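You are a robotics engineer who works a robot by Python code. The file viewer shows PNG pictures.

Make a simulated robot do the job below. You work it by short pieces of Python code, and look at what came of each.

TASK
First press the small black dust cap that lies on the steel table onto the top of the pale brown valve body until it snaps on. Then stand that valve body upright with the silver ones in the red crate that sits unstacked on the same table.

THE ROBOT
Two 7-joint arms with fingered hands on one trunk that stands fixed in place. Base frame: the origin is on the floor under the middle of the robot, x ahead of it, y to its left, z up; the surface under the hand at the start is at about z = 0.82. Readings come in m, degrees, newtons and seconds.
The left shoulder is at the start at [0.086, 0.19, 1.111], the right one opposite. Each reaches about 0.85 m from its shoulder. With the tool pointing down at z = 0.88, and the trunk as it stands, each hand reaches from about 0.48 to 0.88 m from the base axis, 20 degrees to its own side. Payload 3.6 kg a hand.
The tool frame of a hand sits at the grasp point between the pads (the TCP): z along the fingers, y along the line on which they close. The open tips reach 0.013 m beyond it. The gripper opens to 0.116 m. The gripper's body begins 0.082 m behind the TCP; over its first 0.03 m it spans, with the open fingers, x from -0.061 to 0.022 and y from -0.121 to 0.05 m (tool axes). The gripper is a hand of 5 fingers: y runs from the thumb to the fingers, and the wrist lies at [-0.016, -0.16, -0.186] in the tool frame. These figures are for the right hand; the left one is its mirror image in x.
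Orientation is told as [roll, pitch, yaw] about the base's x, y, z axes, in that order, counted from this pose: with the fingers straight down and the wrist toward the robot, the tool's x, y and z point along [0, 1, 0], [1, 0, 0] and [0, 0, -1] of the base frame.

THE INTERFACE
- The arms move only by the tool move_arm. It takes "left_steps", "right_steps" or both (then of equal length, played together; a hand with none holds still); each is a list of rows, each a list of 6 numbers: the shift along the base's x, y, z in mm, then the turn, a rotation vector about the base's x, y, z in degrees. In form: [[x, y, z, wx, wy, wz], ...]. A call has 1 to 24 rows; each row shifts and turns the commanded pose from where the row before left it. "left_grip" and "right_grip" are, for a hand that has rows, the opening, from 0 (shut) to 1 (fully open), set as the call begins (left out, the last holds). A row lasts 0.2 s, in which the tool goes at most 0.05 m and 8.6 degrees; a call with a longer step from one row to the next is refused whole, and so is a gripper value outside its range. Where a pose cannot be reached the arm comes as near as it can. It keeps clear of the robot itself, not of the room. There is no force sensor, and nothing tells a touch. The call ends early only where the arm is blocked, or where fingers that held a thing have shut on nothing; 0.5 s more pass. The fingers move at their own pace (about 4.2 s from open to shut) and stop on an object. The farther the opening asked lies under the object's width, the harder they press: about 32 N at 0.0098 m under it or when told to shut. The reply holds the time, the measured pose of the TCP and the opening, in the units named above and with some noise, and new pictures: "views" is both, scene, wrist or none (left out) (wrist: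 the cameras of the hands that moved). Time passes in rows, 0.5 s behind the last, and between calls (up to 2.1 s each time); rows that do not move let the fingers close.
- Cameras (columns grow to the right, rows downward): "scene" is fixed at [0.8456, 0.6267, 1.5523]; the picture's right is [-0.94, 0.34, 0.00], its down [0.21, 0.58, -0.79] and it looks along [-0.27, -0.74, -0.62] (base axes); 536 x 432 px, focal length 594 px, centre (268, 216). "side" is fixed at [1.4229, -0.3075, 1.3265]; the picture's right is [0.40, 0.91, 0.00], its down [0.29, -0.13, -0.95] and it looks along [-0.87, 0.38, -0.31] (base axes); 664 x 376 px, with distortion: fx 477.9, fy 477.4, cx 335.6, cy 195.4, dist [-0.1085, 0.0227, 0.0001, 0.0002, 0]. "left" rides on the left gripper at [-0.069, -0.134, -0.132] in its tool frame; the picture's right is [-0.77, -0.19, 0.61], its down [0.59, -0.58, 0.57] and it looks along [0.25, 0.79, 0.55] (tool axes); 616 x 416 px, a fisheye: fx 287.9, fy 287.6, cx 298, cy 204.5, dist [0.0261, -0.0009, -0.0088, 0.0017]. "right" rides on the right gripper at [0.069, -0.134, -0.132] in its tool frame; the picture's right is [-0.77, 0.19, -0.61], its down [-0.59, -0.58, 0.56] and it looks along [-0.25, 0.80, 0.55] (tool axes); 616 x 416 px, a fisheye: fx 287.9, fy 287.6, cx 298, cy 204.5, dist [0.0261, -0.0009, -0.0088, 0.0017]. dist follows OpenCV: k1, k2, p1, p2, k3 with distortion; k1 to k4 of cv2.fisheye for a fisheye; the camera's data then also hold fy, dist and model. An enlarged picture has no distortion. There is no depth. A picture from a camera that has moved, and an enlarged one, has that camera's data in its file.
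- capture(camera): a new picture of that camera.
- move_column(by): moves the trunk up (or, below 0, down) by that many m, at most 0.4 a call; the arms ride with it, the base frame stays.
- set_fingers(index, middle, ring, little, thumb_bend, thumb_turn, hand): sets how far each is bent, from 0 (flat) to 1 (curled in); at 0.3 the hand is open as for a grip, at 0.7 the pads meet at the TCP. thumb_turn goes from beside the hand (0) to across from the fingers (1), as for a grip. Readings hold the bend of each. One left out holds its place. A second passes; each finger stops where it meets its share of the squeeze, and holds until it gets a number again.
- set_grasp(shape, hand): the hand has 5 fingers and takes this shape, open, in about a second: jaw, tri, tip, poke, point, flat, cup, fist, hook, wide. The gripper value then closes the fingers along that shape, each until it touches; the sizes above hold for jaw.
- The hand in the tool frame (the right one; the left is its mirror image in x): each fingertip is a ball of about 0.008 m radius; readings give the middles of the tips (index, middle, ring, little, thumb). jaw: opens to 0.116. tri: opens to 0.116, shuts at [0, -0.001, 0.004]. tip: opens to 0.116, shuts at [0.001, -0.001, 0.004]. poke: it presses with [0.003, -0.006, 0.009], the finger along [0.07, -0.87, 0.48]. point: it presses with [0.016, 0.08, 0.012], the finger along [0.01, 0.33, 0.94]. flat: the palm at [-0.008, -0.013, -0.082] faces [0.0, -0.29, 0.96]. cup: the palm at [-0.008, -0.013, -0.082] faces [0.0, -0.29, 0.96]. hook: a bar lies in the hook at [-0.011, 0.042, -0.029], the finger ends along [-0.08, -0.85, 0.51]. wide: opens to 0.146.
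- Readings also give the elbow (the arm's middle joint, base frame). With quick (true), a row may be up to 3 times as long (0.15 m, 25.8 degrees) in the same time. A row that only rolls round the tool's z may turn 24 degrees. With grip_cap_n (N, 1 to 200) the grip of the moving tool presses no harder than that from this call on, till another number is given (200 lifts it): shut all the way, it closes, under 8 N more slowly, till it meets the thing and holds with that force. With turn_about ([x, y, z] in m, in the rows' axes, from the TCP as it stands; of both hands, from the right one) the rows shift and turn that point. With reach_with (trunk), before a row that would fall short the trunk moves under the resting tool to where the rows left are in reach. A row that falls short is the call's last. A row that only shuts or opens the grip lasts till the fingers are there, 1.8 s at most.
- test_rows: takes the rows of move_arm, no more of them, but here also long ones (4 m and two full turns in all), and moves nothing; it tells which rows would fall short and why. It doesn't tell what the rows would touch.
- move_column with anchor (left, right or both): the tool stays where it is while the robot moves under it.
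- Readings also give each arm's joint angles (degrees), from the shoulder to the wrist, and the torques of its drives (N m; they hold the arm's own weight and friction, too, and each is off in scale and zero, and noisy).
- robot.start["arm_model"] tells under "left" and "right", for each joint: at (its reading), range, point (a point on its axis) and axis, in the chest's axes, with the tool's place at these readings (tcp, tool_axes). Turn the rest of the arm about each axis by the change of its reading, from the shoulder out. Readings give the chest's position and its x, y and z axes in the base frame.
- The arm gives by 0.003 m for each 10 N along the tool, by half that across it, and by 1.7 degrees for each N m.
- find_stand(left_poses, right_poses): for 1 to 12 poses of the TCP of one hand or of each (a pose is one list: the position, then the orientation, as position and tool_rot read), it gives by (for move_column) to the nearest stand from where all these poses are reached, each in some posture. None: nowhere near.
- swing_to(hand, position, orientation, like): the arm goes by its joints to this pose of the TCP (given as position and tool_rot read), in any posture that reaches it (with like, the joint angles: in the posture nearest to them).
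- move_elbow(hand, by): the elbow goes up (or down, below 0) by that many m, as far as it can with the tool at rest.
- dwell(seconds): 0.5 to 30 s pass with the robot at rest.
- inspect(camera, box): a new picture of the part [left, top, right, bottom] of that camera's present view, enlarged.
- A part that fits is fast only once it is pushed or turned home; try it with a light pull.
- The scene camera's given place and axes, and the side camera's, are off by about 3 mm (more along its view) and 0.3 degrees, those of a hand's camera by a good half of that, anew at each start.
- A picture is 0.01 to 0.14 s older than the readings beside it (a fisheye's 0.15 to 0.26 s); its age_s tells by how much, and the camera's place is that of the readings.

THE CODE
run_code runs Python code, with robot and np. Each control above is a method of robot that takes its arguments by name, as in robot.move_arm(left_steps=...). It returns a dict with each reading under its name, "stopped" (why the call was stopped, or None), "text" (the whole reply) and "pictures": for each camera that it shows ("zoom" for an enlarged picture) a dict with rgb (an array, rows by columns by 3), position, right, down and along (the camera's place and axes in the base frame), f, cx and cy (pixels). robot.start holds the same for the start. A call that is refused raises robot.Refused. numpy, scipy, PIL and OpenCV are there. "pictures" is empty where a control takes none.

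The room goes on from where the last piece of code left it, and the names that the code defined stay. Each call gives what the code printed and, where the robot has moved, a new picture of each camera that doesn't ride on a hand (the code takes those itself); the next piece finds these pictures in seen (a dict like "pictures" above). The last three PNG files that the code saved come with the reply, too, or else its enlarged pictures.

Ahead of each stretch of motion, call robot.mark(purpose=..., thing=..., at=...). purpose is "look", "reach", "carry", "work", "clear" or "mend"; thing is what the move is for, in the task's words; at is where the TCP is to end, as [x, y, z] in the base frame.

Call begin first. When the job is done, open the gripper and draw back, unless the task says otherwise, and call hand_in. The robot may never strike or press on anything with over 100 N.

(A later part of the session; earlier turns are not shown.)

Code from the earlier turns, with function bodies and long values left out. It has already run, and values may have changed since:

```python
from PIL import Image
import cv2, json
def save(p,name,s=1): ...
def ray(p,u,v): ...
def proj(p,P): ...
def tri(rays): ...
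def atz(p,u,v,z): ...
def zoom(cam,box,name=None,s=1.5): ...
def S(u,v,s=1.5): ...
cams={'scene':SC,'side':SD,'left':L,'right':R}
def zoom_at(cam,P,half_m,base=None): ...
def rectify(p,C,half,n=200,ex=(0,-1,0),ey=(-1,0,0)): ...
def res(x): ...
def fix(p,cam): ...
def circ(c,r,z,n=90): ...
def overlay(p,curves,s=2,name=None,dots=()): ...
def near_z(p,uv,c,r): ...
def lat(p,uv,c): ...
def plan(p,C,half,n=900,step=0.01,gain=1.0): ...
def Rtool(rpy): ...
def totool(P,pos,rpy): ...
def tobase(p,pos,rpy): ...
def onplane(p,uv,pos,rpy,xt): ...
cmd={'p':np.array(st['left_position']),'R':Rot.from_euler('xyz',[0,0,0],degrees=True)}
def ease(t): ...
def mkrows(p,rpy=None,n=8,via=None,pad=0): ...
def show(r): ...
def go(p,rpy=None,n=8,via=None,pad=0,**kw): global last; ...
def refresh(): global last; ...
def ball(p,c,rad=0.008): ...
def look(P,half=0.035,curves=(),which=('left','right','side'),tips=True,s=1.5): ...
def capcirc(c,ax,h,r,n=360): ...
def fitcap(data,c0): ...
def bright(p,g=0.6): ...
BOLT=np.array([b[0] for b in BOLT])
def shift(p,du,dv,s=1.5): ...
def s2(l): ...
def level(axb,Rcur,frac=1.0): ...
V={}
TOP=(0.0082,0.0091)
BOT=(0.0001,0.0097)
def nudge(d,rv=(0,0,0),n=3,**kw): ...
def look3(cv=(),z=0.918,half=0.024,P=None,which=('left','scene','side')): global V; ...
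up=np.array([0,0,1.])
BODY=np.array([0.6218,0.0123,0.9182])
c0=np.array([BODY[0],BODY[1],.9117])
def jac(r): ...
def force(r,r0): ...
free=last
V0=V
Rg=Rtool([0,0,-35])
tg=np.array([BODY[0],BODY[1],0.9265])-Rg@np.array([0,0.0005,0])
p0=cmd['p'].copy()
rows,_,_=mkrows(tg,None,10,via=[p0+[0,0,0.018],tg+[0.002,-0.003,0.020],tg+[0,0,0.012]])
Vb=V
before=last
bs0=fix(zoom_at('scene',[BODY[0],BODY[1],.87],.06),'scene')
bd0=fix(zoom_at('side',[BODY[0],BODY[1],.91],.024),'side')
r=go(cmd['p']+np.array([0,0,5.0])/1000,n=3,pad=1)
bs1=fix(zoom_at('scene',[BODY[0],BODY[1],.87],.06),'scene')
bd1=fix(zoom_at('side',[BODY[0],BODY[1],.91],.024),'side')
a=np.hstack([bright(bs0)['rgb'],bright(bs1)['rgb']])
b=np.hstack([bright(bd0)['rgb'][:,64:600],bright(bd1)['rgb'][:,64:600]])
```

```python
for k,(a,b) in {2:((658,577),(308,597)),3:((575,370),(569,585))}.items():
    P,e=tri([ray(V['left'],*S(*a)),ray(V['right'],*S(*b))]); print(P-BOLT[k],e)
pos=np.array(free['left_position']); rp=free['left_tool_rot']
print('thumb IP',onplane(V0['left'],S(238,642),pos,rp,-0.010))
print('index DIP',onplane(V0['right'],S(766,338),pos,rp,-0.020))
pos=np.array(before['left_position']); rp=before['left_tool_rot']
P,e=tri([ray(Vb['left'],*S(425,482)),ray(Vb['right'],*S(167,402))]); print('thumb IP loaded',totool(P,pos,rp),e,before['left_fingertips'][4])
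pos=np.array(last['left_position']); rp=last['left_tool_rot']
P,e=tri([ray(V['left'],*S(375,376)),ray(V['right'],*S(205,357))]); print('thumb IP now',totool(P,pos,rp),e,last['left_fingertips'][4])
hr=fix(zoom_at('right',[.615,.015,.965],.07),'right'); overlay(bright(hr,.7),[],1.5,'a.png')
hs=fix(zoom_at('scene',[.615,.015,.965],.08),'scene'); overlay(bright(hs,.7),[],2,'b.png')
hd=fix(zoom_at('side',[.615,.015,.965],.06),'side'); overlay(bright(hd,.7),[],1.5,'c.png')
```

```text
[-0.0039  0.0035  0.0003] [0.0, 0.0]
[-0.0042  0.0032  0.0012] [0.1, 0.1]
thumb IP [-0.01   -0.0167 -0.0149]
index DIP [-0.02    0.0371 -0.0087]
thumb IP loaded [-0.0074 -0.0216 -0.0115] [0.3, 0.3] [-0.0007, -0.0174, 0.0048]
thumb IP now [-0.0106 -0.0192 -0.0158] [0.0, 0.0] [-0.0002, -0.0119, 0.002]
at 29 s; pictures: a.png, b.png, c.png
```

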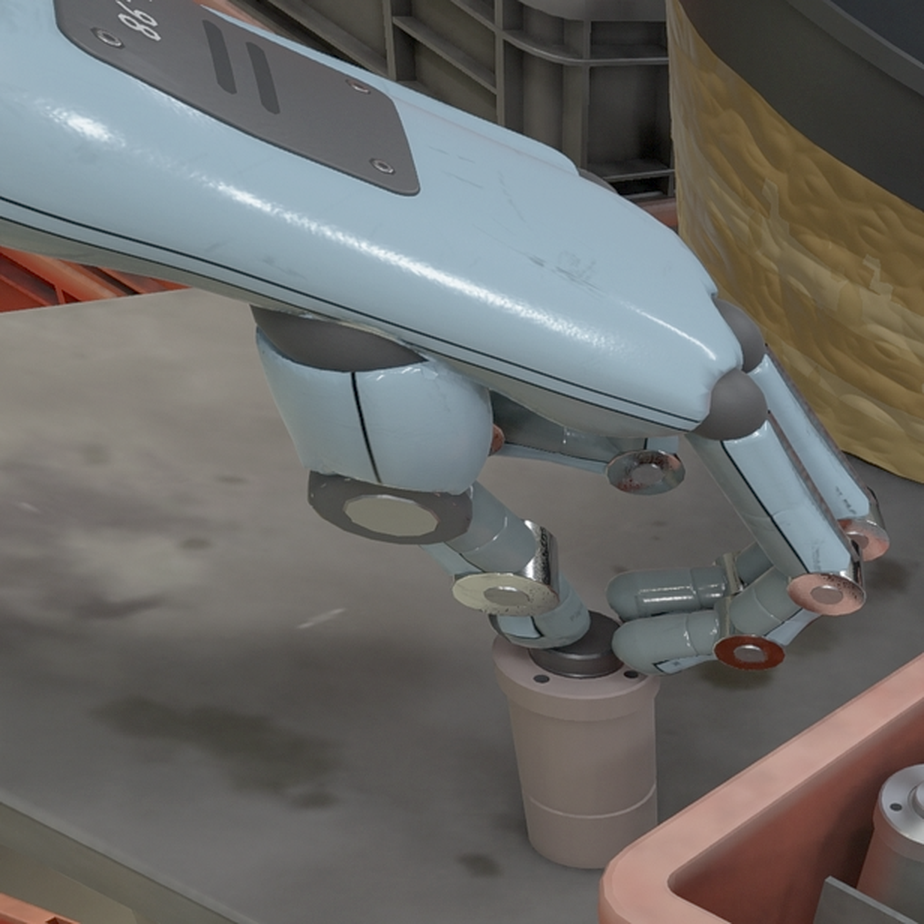

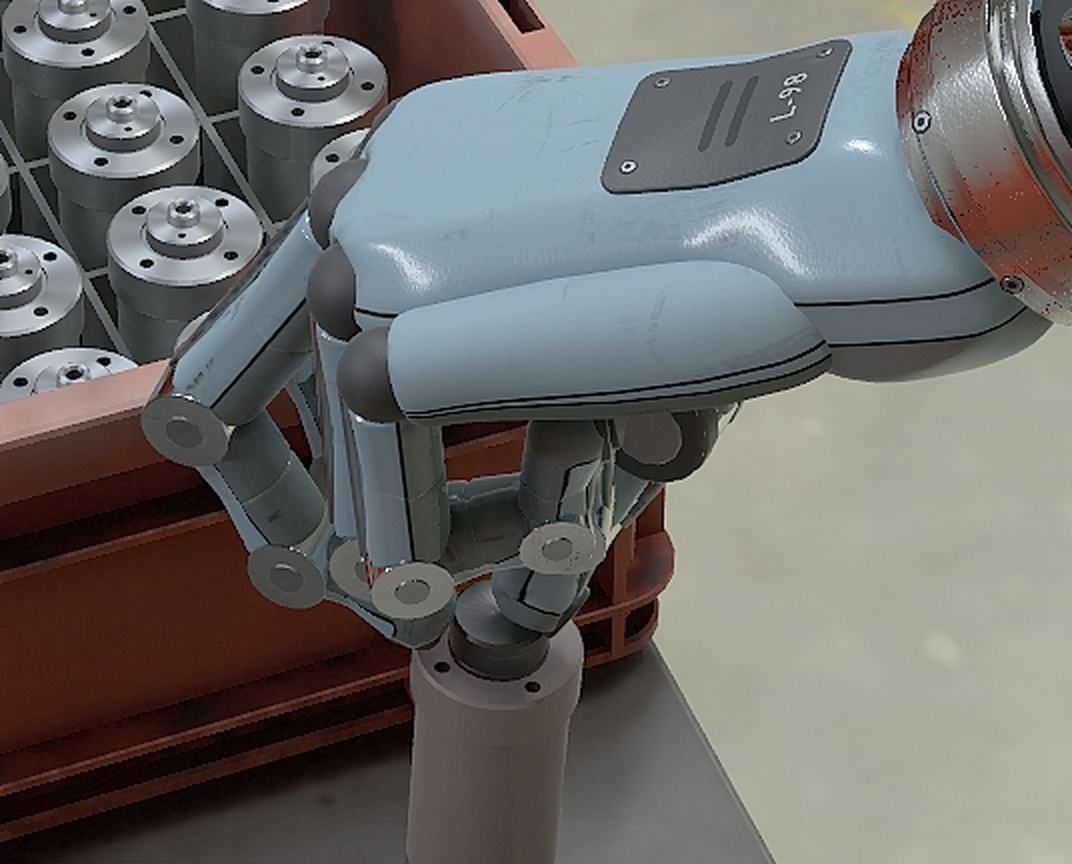

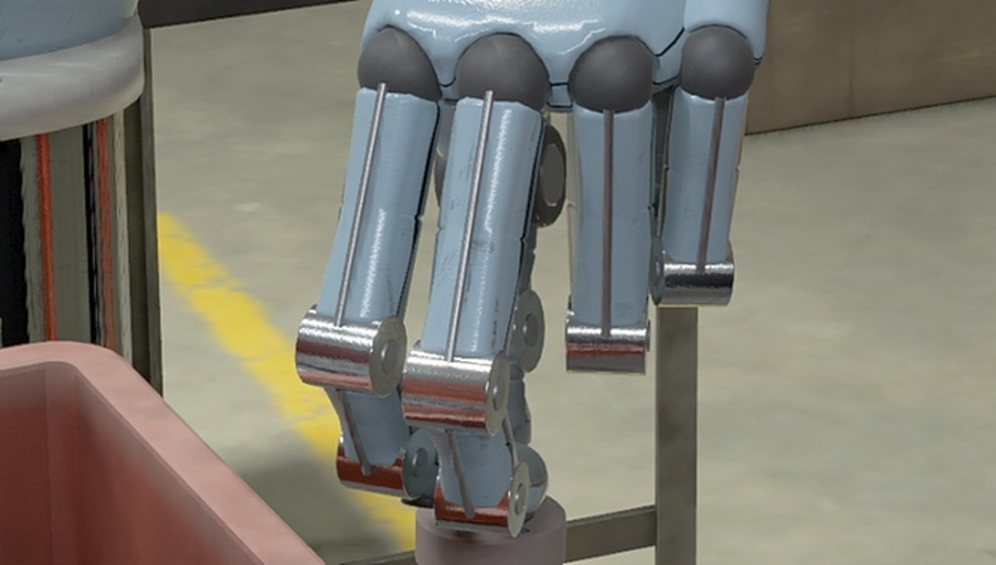

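```python
robot.mark(purpose='clear',thing='small black dust cap',at=[0.622,0.014,0.968])
p0=cmd['p'].copy()
r=go([0.6215,0.0135,0.968],[0,2,-33],n=10,via=[p0+[0.004,-0.0035,0.002],p0+[0.005,-0.004,0.006]],left_grip=0.06)
refresh()
bc=[circ(BODY,.0165,.9112,40),circ(BODY,.015,.8203,40),capcirc(c0,up,*TOP,30)]
for cam,nm in (('scene','a'),('right','b')):
    V[cam]=fix(zoom_at(cam,[BODY[0],BODY[1],.875],.06),cam); overlay(bright(V[cam],.7),bc,1.5,nm+'.png')
V['side']=fix(zoom_at('side',[BODY[0],BODY[1],.918],.024),'side'); overlay(bright(V['side'],.7),[],1.5,'c.png')
```

```text
t 31.4 stopped None
pos [0.622, 0.0148, 0.9675] cmd [0.6215 0.0135 0.968 ] rot [0.0, 2.2, -33.3] gap 0.0085 bend [0.68, 0.67, 0.95, 0.96, 0.66, 1.0]
tips tool [[-0.0083, 0.01, 0.0037], [0.009, 0.0116, 0.0039], [0.0245, -0.0269, -0.0519], [0.0365, -0.0293, -0.0592], [-0.0005, -0.0117, 0.0027]]
tips base [[0.6257, 0.0025, 0.9634], [0.6365, 0.016, 0.9632], [0.6146, 0.0489, 1.0204], [0.6195, 0.0601, 1.0278], [0.6119, 0.0209, 0.9653]]
q [65.6, 36.1, -26.0, 101.7, 50.0, -83.7, 20.8] tau [16.74, 4.75, 6.53, 2.77, -0.54, 1.27, 0.32] chest [0.0471, -0.0011, 1.1088]
at 31 s; pictures: scene, side, a.png, b.png, c.png
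```

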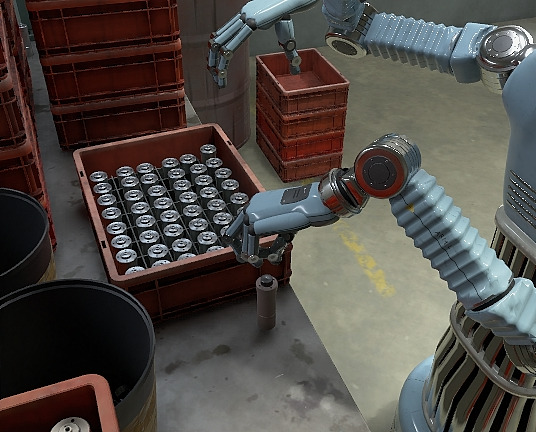

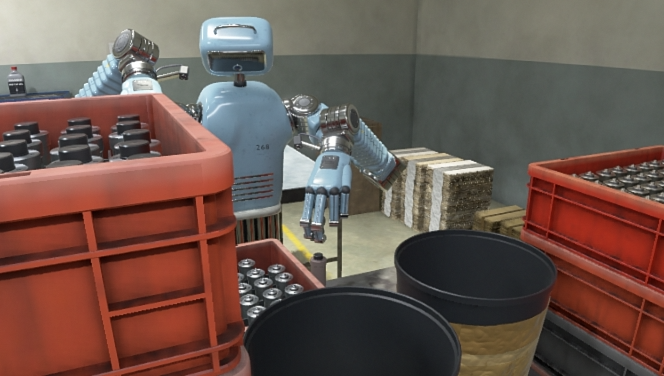

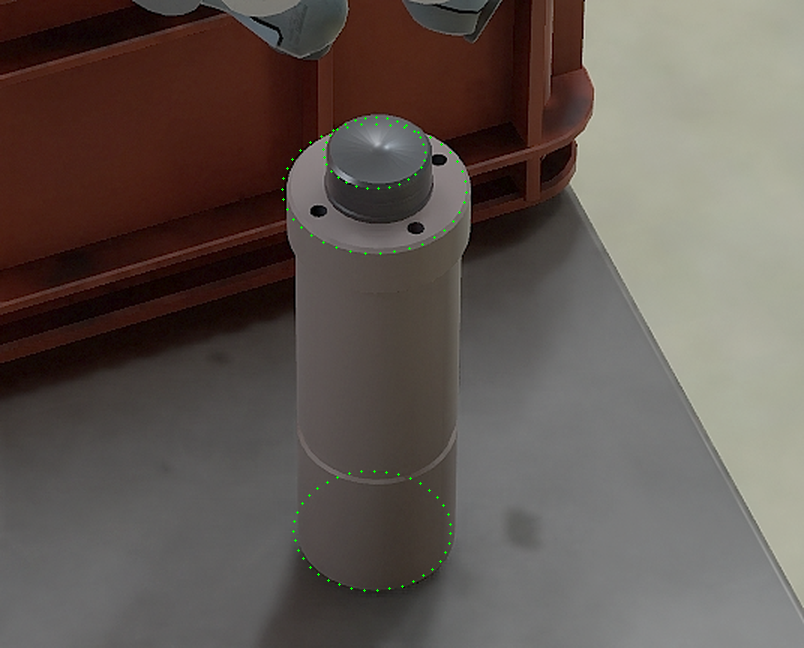

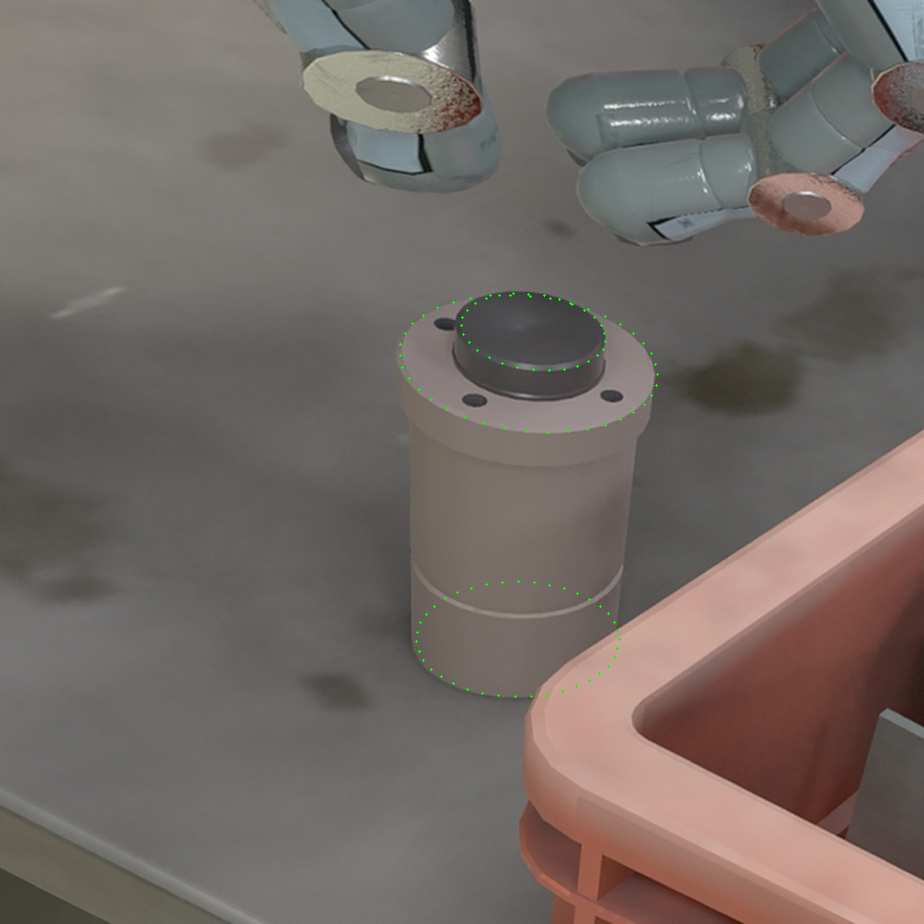

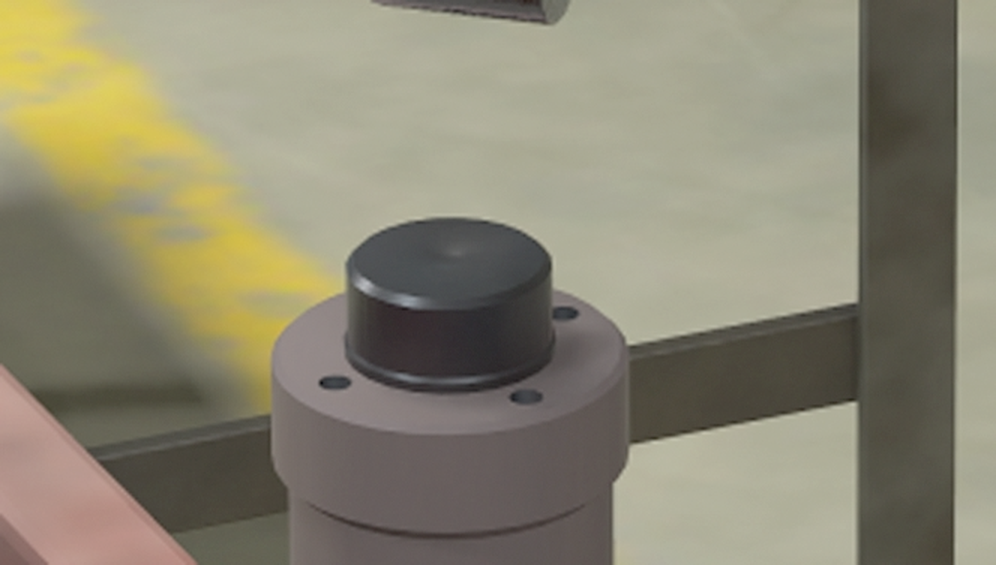

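```python
BODY=np.array([0.6212,0.0125,0.9182]); BOLT=BOLT+[-0.0005,-0.0001,0]
rpy=[0,2,-33]
tg=np.array([BODY[0],BODY[1],0.9063])-Rtool(rpy)@np.array([-0.001,-0.001,0.0047])
robot.mark(purpose='reach',thing='pale brown valve body',at=[float(x) for x in tg])
r=robot.set_grasp(shape='tip',hand='left'); show(r)
r=go(tg+[-0.0003,-0.001,0.0007],rpy,n=10,left_grip=0.40)
look3([circ(BODY,.0165,.9112,40)],z=0.912,half=0.045,which=('left','right','side'))
print(tg,totool(BODY,r['left_position'],r['left_tool_rot']))
```

```text
t 32.3 stopped None
pos [0.6219, 0.0147, 0.9674] cmd [0.6215 0.0135 0.968 ] rot [0.0, 2.2, -33.3] gap 0.1061 bend [0.31, 0.9, 0.95, 0.96, 0.37, 0.98]
tips tool [[-0.0022, 0.0635, 0.0041], [0.0107, -0.0199, -0.0359], [0.0245, -0.0269, -0.0519], [0.0365, -0.0293, -0.0592], [-0.0004, -0.0616, 0.0044]]
tips base [[0.6736, -0.0219, 0.9609], [0.6123, 0.0338, 1.004], [0.6145, 0.0488, 1.0203], [0.6194, 0.06, 1.0277], [0.5701, 0.0483, 0.9654]]
q [65.5, 36.0, -26.0, 101.7, 49.9, -83.7, 20.8] tau [16.76, 4.92, 6.47, 2.63, -0.47, 1.24, 0.26] chest [0.0471, -0.0011, 1.1088]
t 34.9 stopped None
pos [0.6213, 0.0127, 0.9124] cmd [0.6224 0.0117 0.9117] rot [0.0, 2.2, -33.3] gap 0.0469 bend [0.54, 0.92, 0.95, 0.96, 0.54, 1.0]
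tips tool [[-0.0002, 0.0309, 0.004], [0.0099, -0.0211, -0.0416], [0.0245, -0.0269, -0.0519], [0.0365, -0.0293, -0.0592], [-0.0008, -0.0314, 0.0053]]
tips base [[0.6469, -0.0043, 0.9072], [0.6104, 0.0317, 0.9548], [0.6139, 0.0468, 0.9653], [0.6188, 0.058, 0.9727], [0.5945, 0.0294, 0.9083]]
q [59.4, 34.9, -28.6, 101.9, 45.6, -77.9, 19.9] tau [16.11, 4.55, 6.54, 3.51, -0.44, 1.28, 0.29] chest [0.0471, -0.001, 1.1088]
left [[373.3, 423.0], [410.1, 552.2], [546.2, 456.2], [500.7, 330.0], [418.4, 412.1]]
right [[581.6, 448.2], [412.9, 451.7], [449.9, 545.4], [619.1, 538.5], [518.7, 466.9]]
side [[522.1, 316.0], [540.9, 268.7], [434.5, 260.7], [412.7, 307.5], [477.4, 251.8]]
[0.6227 0.0127 0.911 ] [-0.0002 -0.0002 -0.0058]
at 35 s; pictures: scene, side, a.png, b.png, c.png
```

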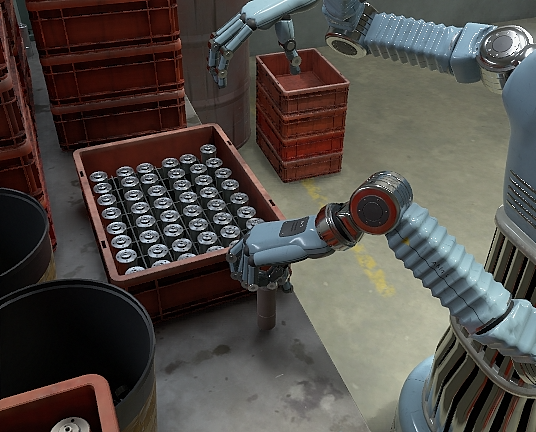

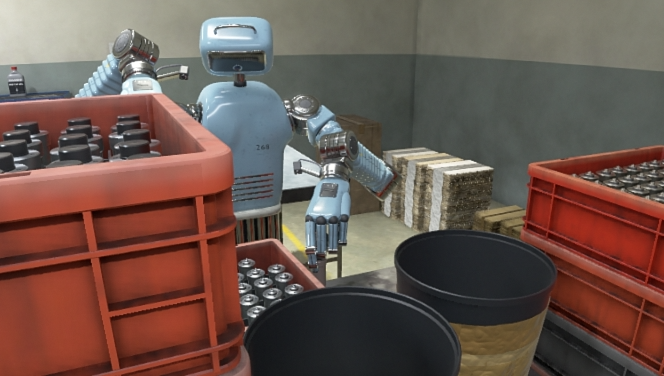

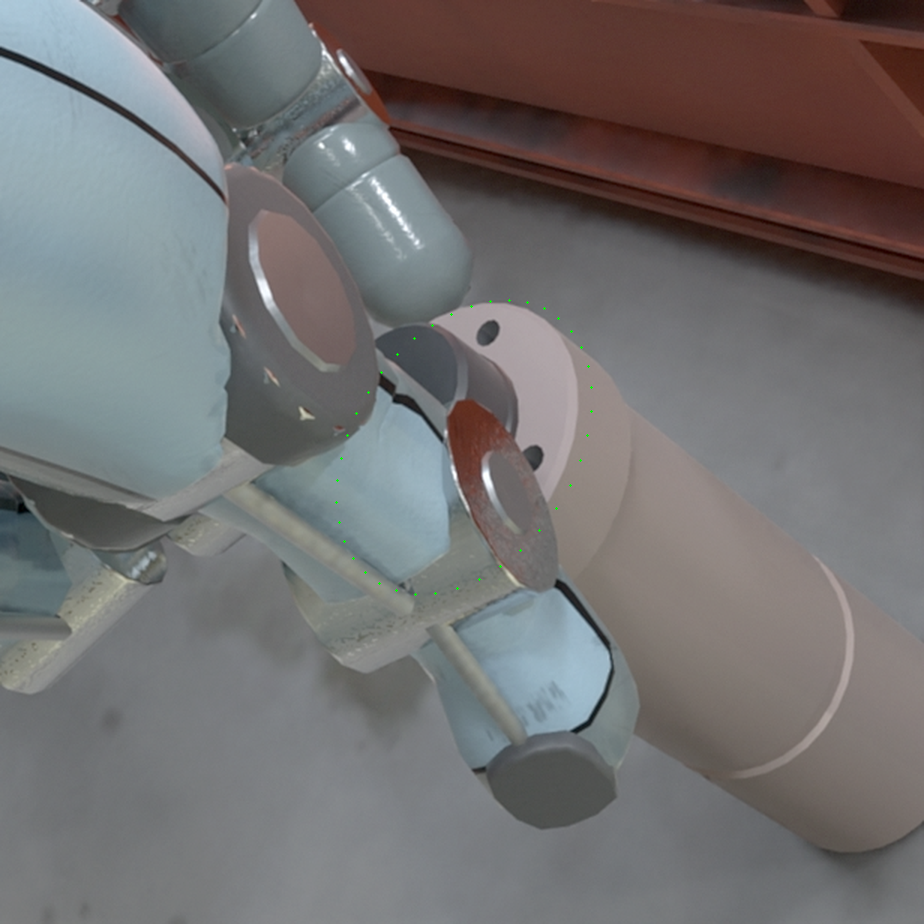

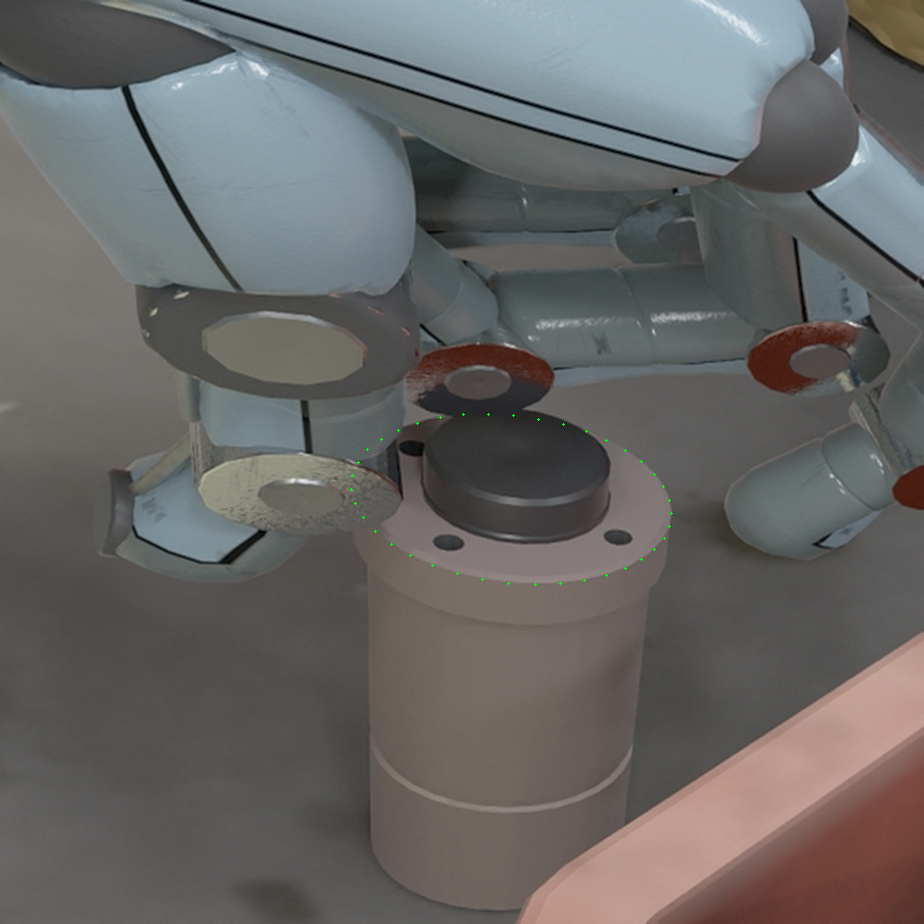

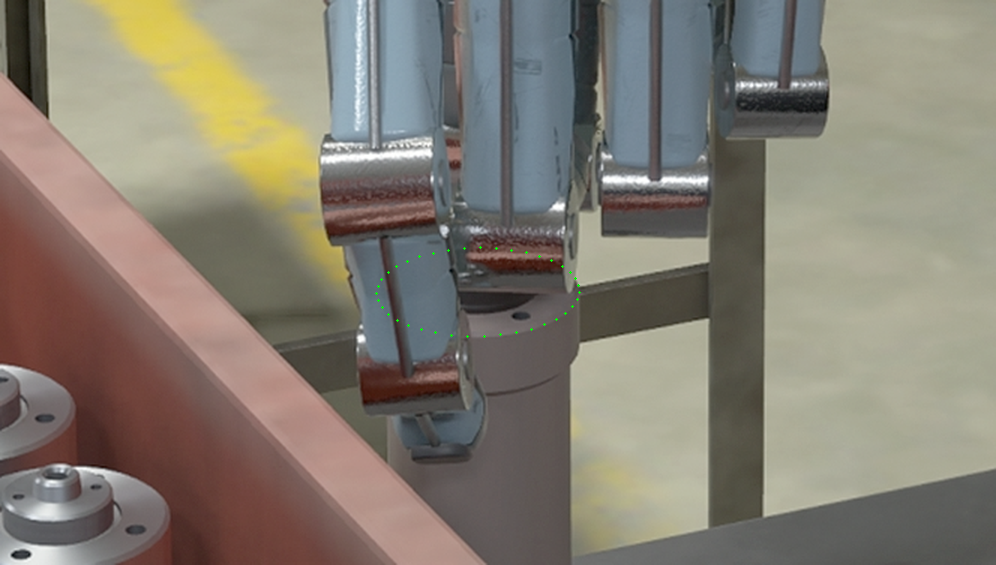

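```python
free2=last
r=go(cmd['p']+np.array([0,-0.2,-1.5])/1000,n=1,pad=4,left_grip=0.0,grip_cap_n=25)
look3([circ(BODY,.0165,.9112,40),circ(BODY,.015,.8203,40)],z=0.89,half=0.06,which=('left','right','scene'))
print(totool(BODY,r['left_position'],r['left_tool_rot']),force(r,free2))
```

```text
t 36.3 stopped None
pos [0.6212, 0.0132, 0.9096] cmd [0.6224 0.0115 0.9102] rot [0.0, 2.1, -33.2] gap 0.0273 bend [0.6, 0.93, 0.98, 1.0, 0.6, 1.0]
tips tool [[-0.0009, 0.0227, 0.0051], [0.0108, -0.0206, -0.0434], [0.0265, -0.0271, -0.0582], [0.0369, -0.0287, -0.0657], [-0.0008, -0.0225, 0.0043]]
tips base [[0.6395, 0.0001, 0.9037], [0.6112, 0.0326, 0.9537], [0.6148, 0.049, 0.9688], [0.6194, 0.0585, 0.9763], [0.6018, 0.0249, 0.9061]]
q [59.1, 34.9, -28.6, 102.0, 45.3, -77.6, 19.9] tau [15.07, 4.86, 6.09, 3.5, -0.34, 1.11, 0.28] chest [0.047, -0.001, 1.1088]
left [[288.0, 341.2], [314.9, 440.6], [420.1, 366.2], [386.3, 269.2], [321.7, 332.1]]
right [[585.3, 383.5], [454.6, 386.2], [483.2, 458.8], [614.3, 453.4], [536.6, 397.9]]
scene [[313.9, 267.9], [410.5, 283.6], [432.0, 216.2], [337.4, 200.1], [373.7, 216.1]]
[-0.0006  0.0001 -0.0086] [-1.3596  0.9525 -0.9472]
at 36 s; pictures: scene, side, a.png, b.png, c.png
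```

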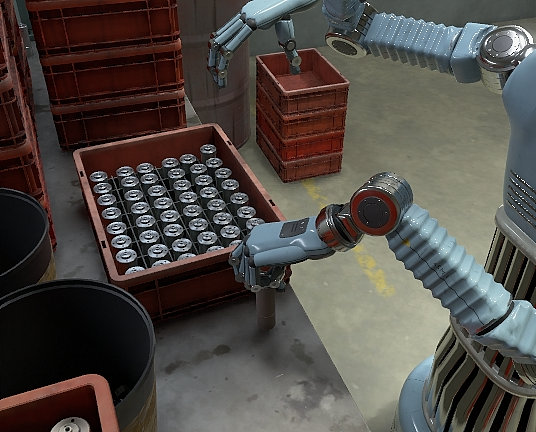

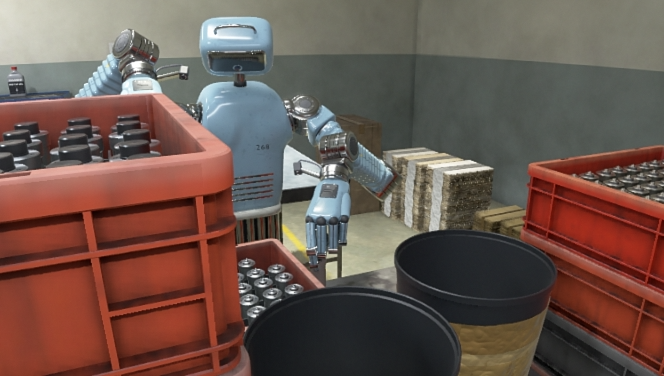

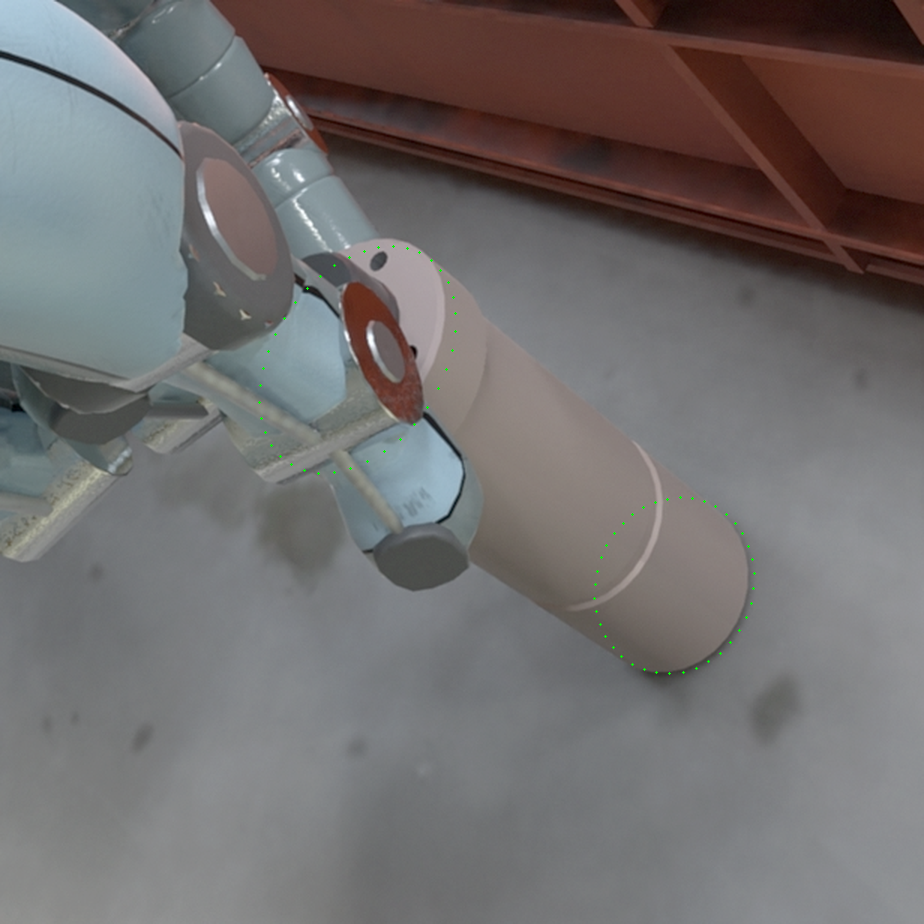

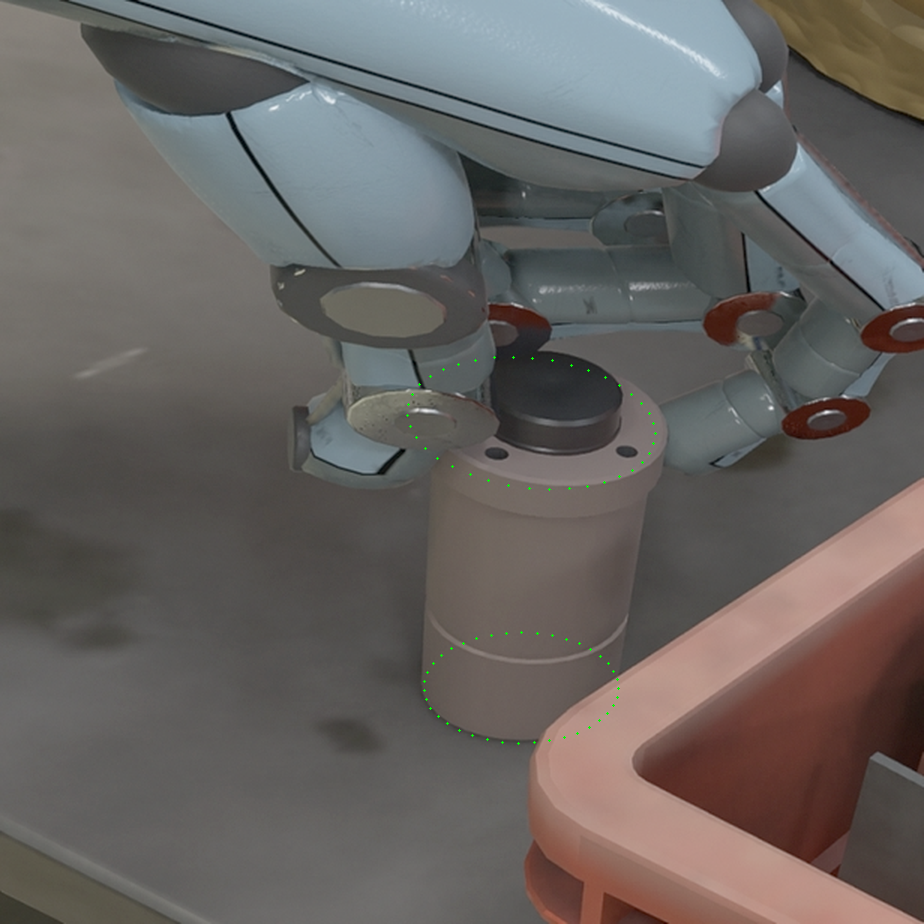

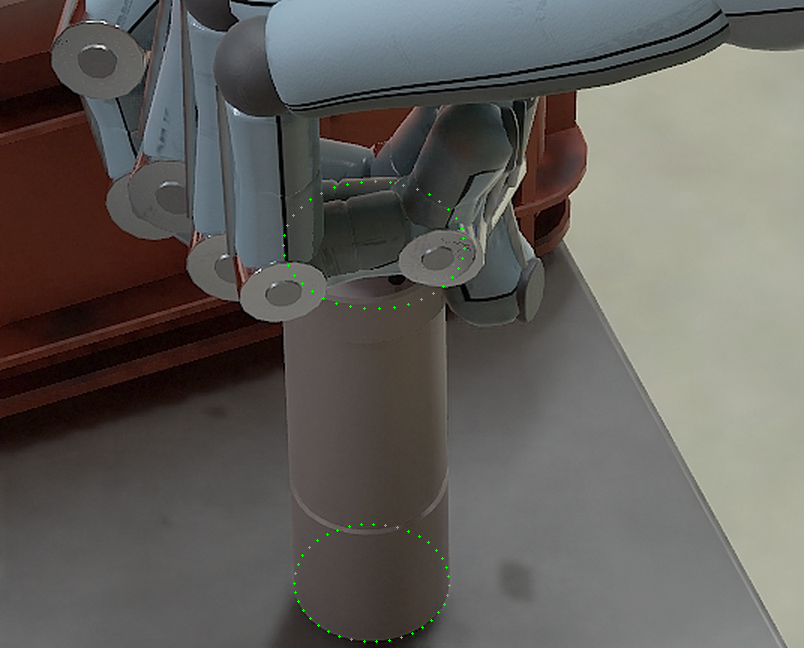

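```python
robot.mark(purpose='carry',thing='pale brown valve body',at=[0.590,-0.085,0.914])
Vg=V; rg=last
r=go(cmd['p']+np.array([0,0,10])/1000,n=3)
dz=r['left_position'][2]-rg['left_position'][2]
look3([circ(BODY,.0165,.9112+dz,40),circ(BODY,.015,.8203+dz,40)],z=0.89+dz,half=0.06,which=('left','right','scene'))
print(force(r,free2))
```

```text
t 37.4 stopped None
pos [0.6209, 0.013, 0.9185] cmd [0.6224 0.0115 0.9202] rot [0.0, 2.2, -33.3] gap 0.0261 bend [0.6, 0.94, 1.0, 1.0, 0.6, 1.0]
tips tool [[0.0007, 0.0218, 0.0049], [0.0086, -0.0216, -0.044], [0.0258, -0.0248, -0.065], [0.0383, -0.0269, -0.0721], [-0.0008, -0.0225, 0.0043]]
tips base [[0.6393, 0.0017, 0.9128], [0.609, 0.0311, 0.9633], [0.6164, 0.0468, 0.9844], [0.6218, 0.0582, 0.9916], [0.6015, 0.0248, 0.9151]]
q [60.3, 35.1, -28.2, 101.9, 46.2, -78.8, 20.0] tau [19.09, 5.01, 8.11, 3.72, -0.51, 1.85, 0.39] chest [0.0475, -0.0011, 1.1087]
left [[326.8, 368.3], [355.9, 467.3], [459.1, 395.6], [423.5, 298.7], [362.2, 361.5]]
right [[586.6, 418.0], [457.0, 420.8], [485.3, 492.7], [615.4, 487.4], [538.2, 432.4]]
scene [[315.0, 305.9], [410.3, 321.4], [431.6, 254.9], [338.1, 239.1], [374.0, 254.9]]
[ 1.812  -0.1286  4.2318]
at 37 s; pictures: scene, side, a.png, b.png, c.png
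```

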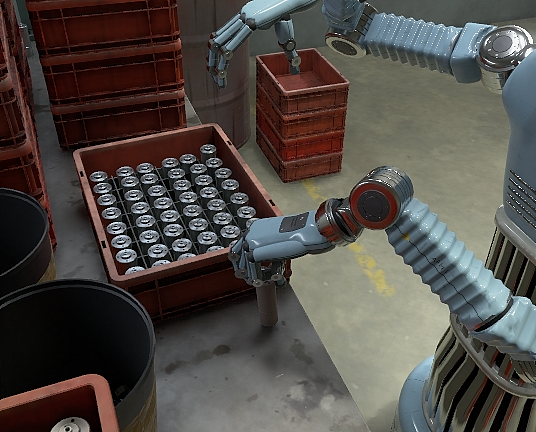

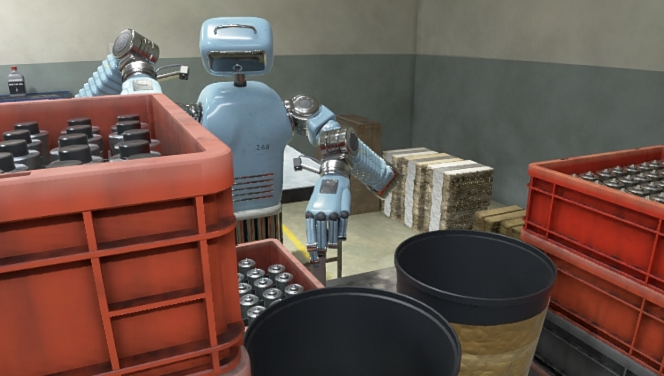

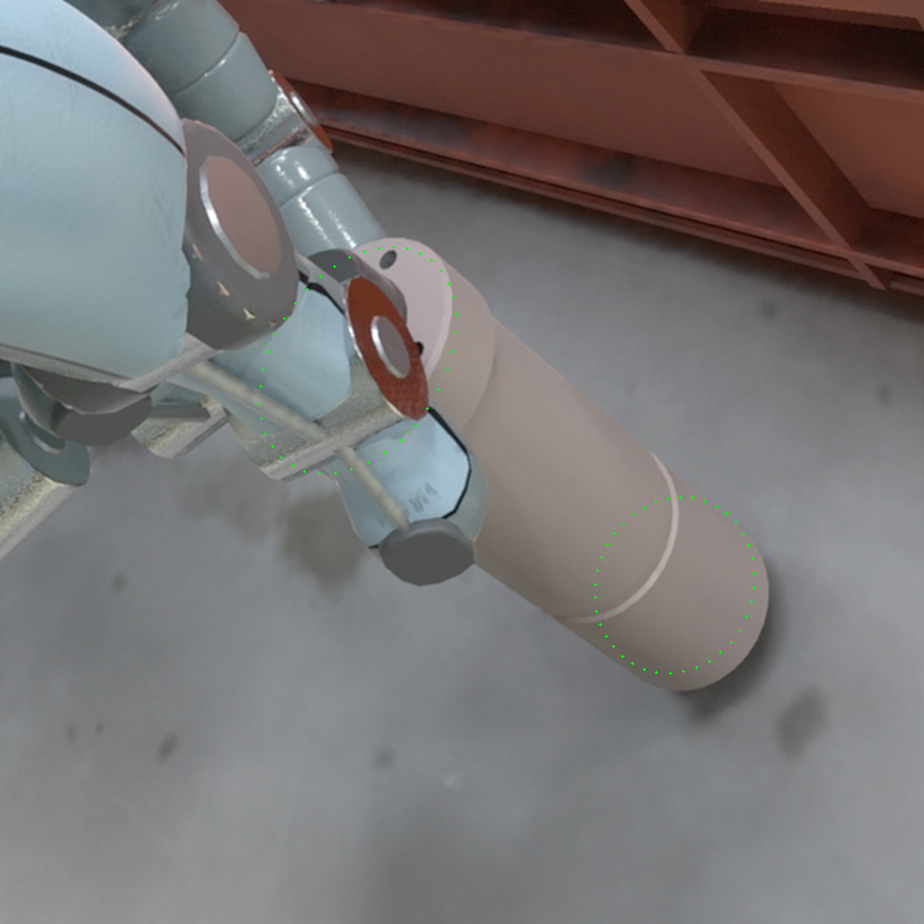

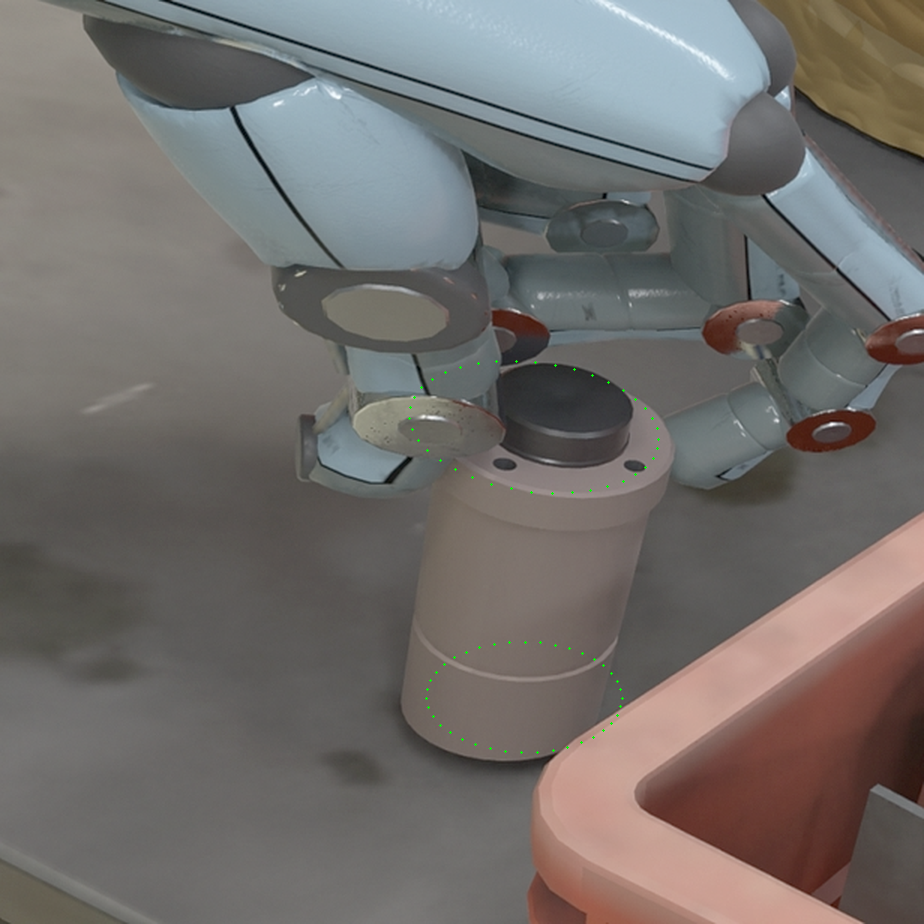

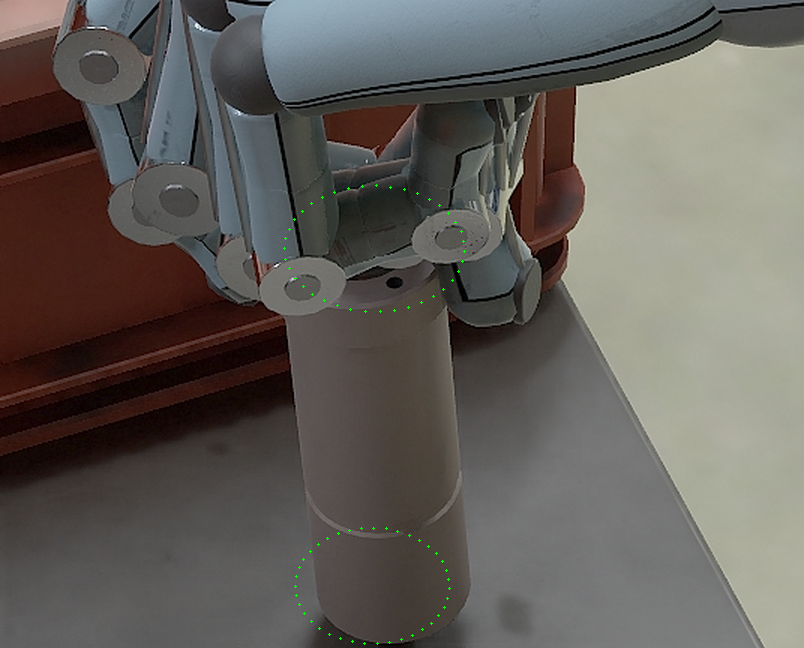

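```python
cpx=proj(cams['left'],[BODY[0],BODY[1],0.9])[0]; BOX=[int(cpx[0]-70),int(cpx[1]-70),int(cpx[0]+70),int(cpx[1]+70)]; print(BOX)
i0=robot.inspect(camera='left',box=BOX)['pictures']['zoom']
last=robot.dwell(seconds=1.0); show(last)
i1=robot.inspect(camera='left',box=BOX)['pictures']['zoom']
def diff(i0,i1,nm='a.png'):
    a=cv2.cvtColor(i0['rgb'],cv2.COLOR_RGB2GRAY); b=cv2.cvtColor(i1['rgb'],cv2.COLOR_RGB2GRAY)
    Image.fromarray((255*(np.dstack([a,b,b])/255.)**.7).astype(np.uint8)).resize((1232,1232),Image.LANCZOS).save(nm)
diff(i0,i1)
```

```text
[247, 200, 387, 340]
t 38.4 stopped None
pos [0.6209, 0.013, 0.9185] cmd [0.6224 0.0115 0.9202] rot [0.0, 2.2, -33.3] gap 0.0268 bend [0.6, 0.94, 1.0, 1.0, 0.6, 1.0]
tips tool [[0.0007, 0.0218, 0.0049], [0.0086, -0.0216, -0.044], [0.0258, -0.0248, -0.065], [0.0383, -0.0269, -0.0721], [-0.0011, -0.0212, 0.0043]]
tips base [[0.6393, 0.0017, 0.9128], [0.609, 0.0311, 0.9633], [0.6164, 0.0468, 0.9844], [0.6218, 0.0582, 0.9916], [0.6025, 0.0238, 0.915]]
q [60.3, 35.1, -28.2, 101.9, 46.2, -78.8, 20.0] tau [19.21, 4.7, 8.34, 4.26, -0.61, 2.04, 0.34] chest [0.0475, -0.0011, 1.1088]
at 38 s; pictures: scene, side, a.png
```

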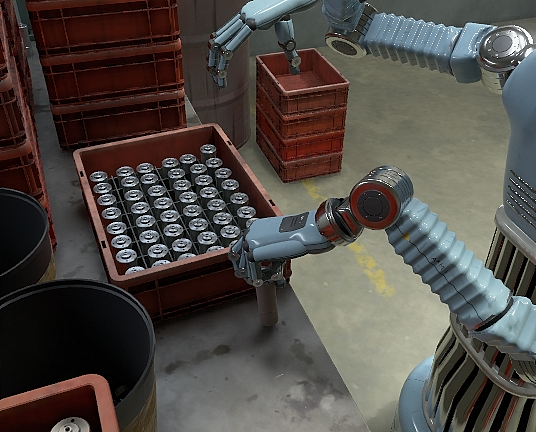

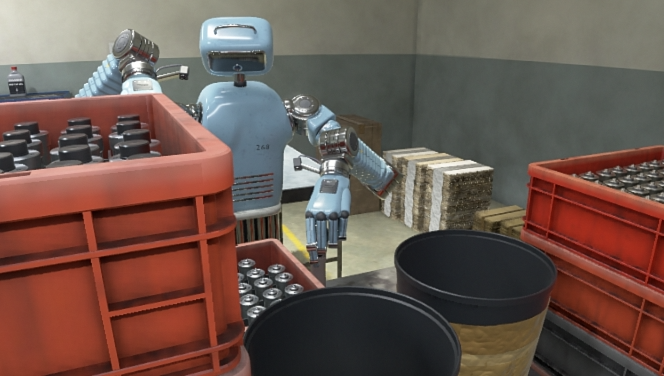

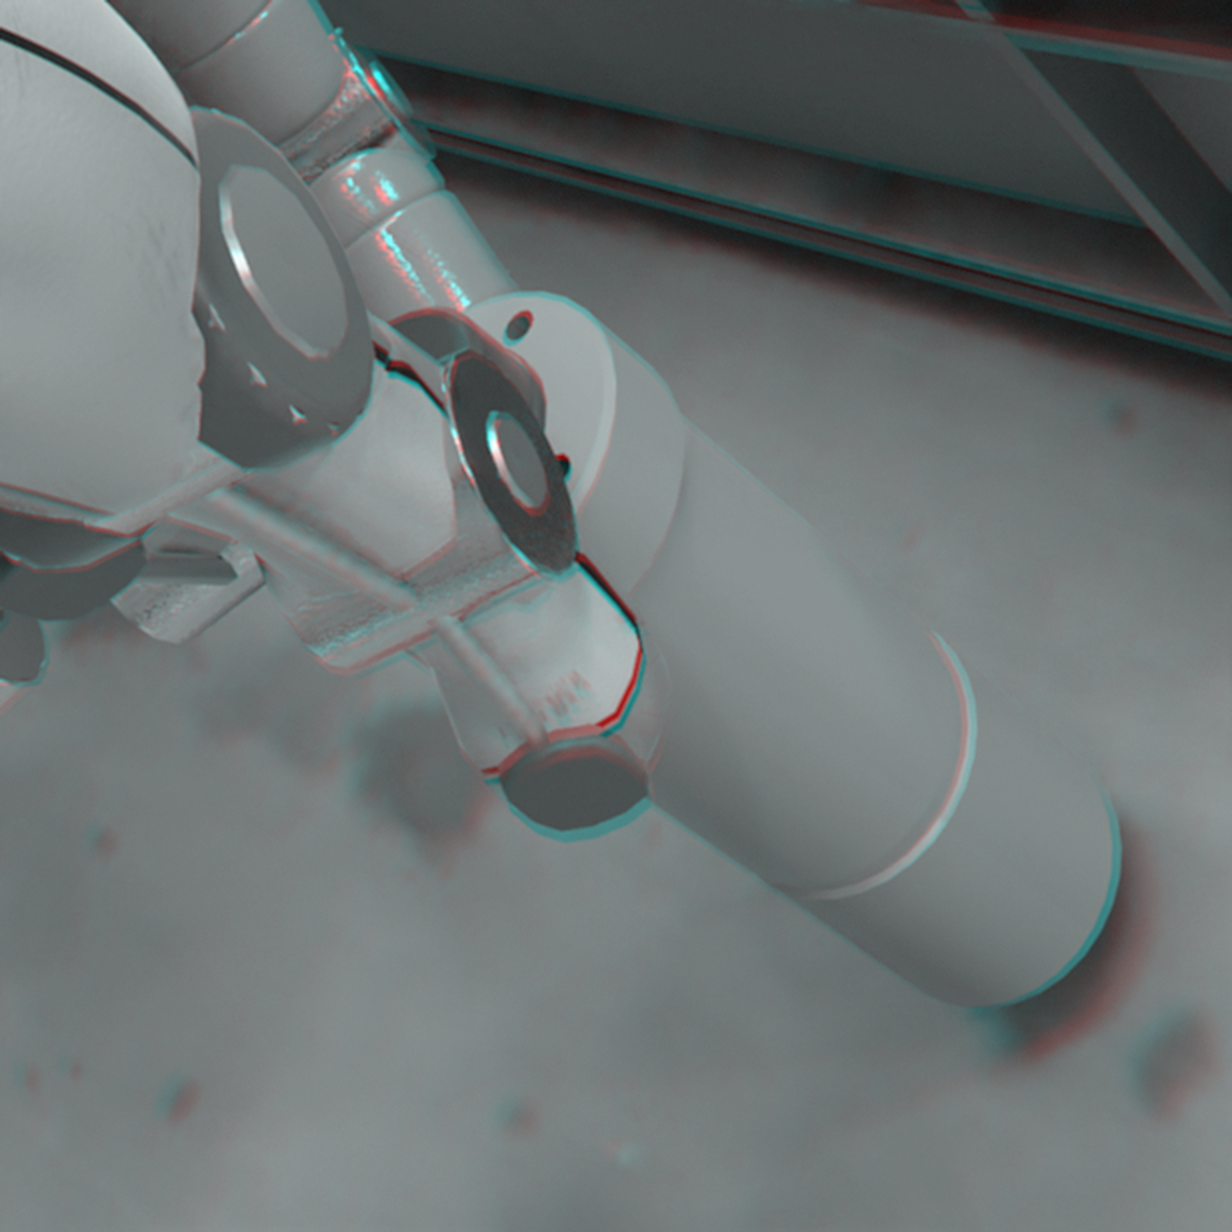

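```python
last=robot.dwell(seconds=1.0); show(last)
i2=robot.inspect(camera='left',box=BOX)['pictures']['zoom']
look3([],z=0.895,half=0.055,which=('left','right','scene'))
diff(i1,i2)
```

```text
t 39.4 stopped None
pos [0.6209, 0.013, 0.9185] cmd [0.6224 0.0115 0.9202] rot [0.0, 2.2, -33.3] gap 0.0268 bend [0.6, 0.94, 1.0, 1.0, 0.6, 1.0]
tips tool [[0.0007, 0.0218, 0.0049], [0.0086, -0.0216, -0.044], [0.0258, -0.0248, -0.065], [0.0383, -0.0269, -0.0721], [-0.0011, -0.0212, 0.0043]]
tips base [[0.6393, 0.0017, 0.9128], [0.609, 0.0311, 0.9633], [0.6164, 0.0468, 0.9844], [0.6218, 0.0582, 0.9916], [0.6025, 0.0238, 0.915]]
q [60.3, 35.1, -28.2, 101.9, 46.2, -78.8, 20.0] tau [19.24, 5.07, 8.36, 4.19, -0.64, 2.02, 0.36] chest [0.0475, -0.0011, 1.1088]
left [[296.5, 353.0], [328.7, 462.4], [442.7, 383.1], [403.4, 276.1], [335.7, 345.5]]
right [[583.7, 396.2], [441.2, 399.2], [472.4, 478.2], [615.2, 472.4], [530.5, 412.0]]
scene [[303.2, 286.4], [406.5, 303.2], [429.6, 231.2], [328.3, 214.0], [367.2, 231.1]]
at 39 s; pictures: scene, side, b.png, c.png, a.png
```

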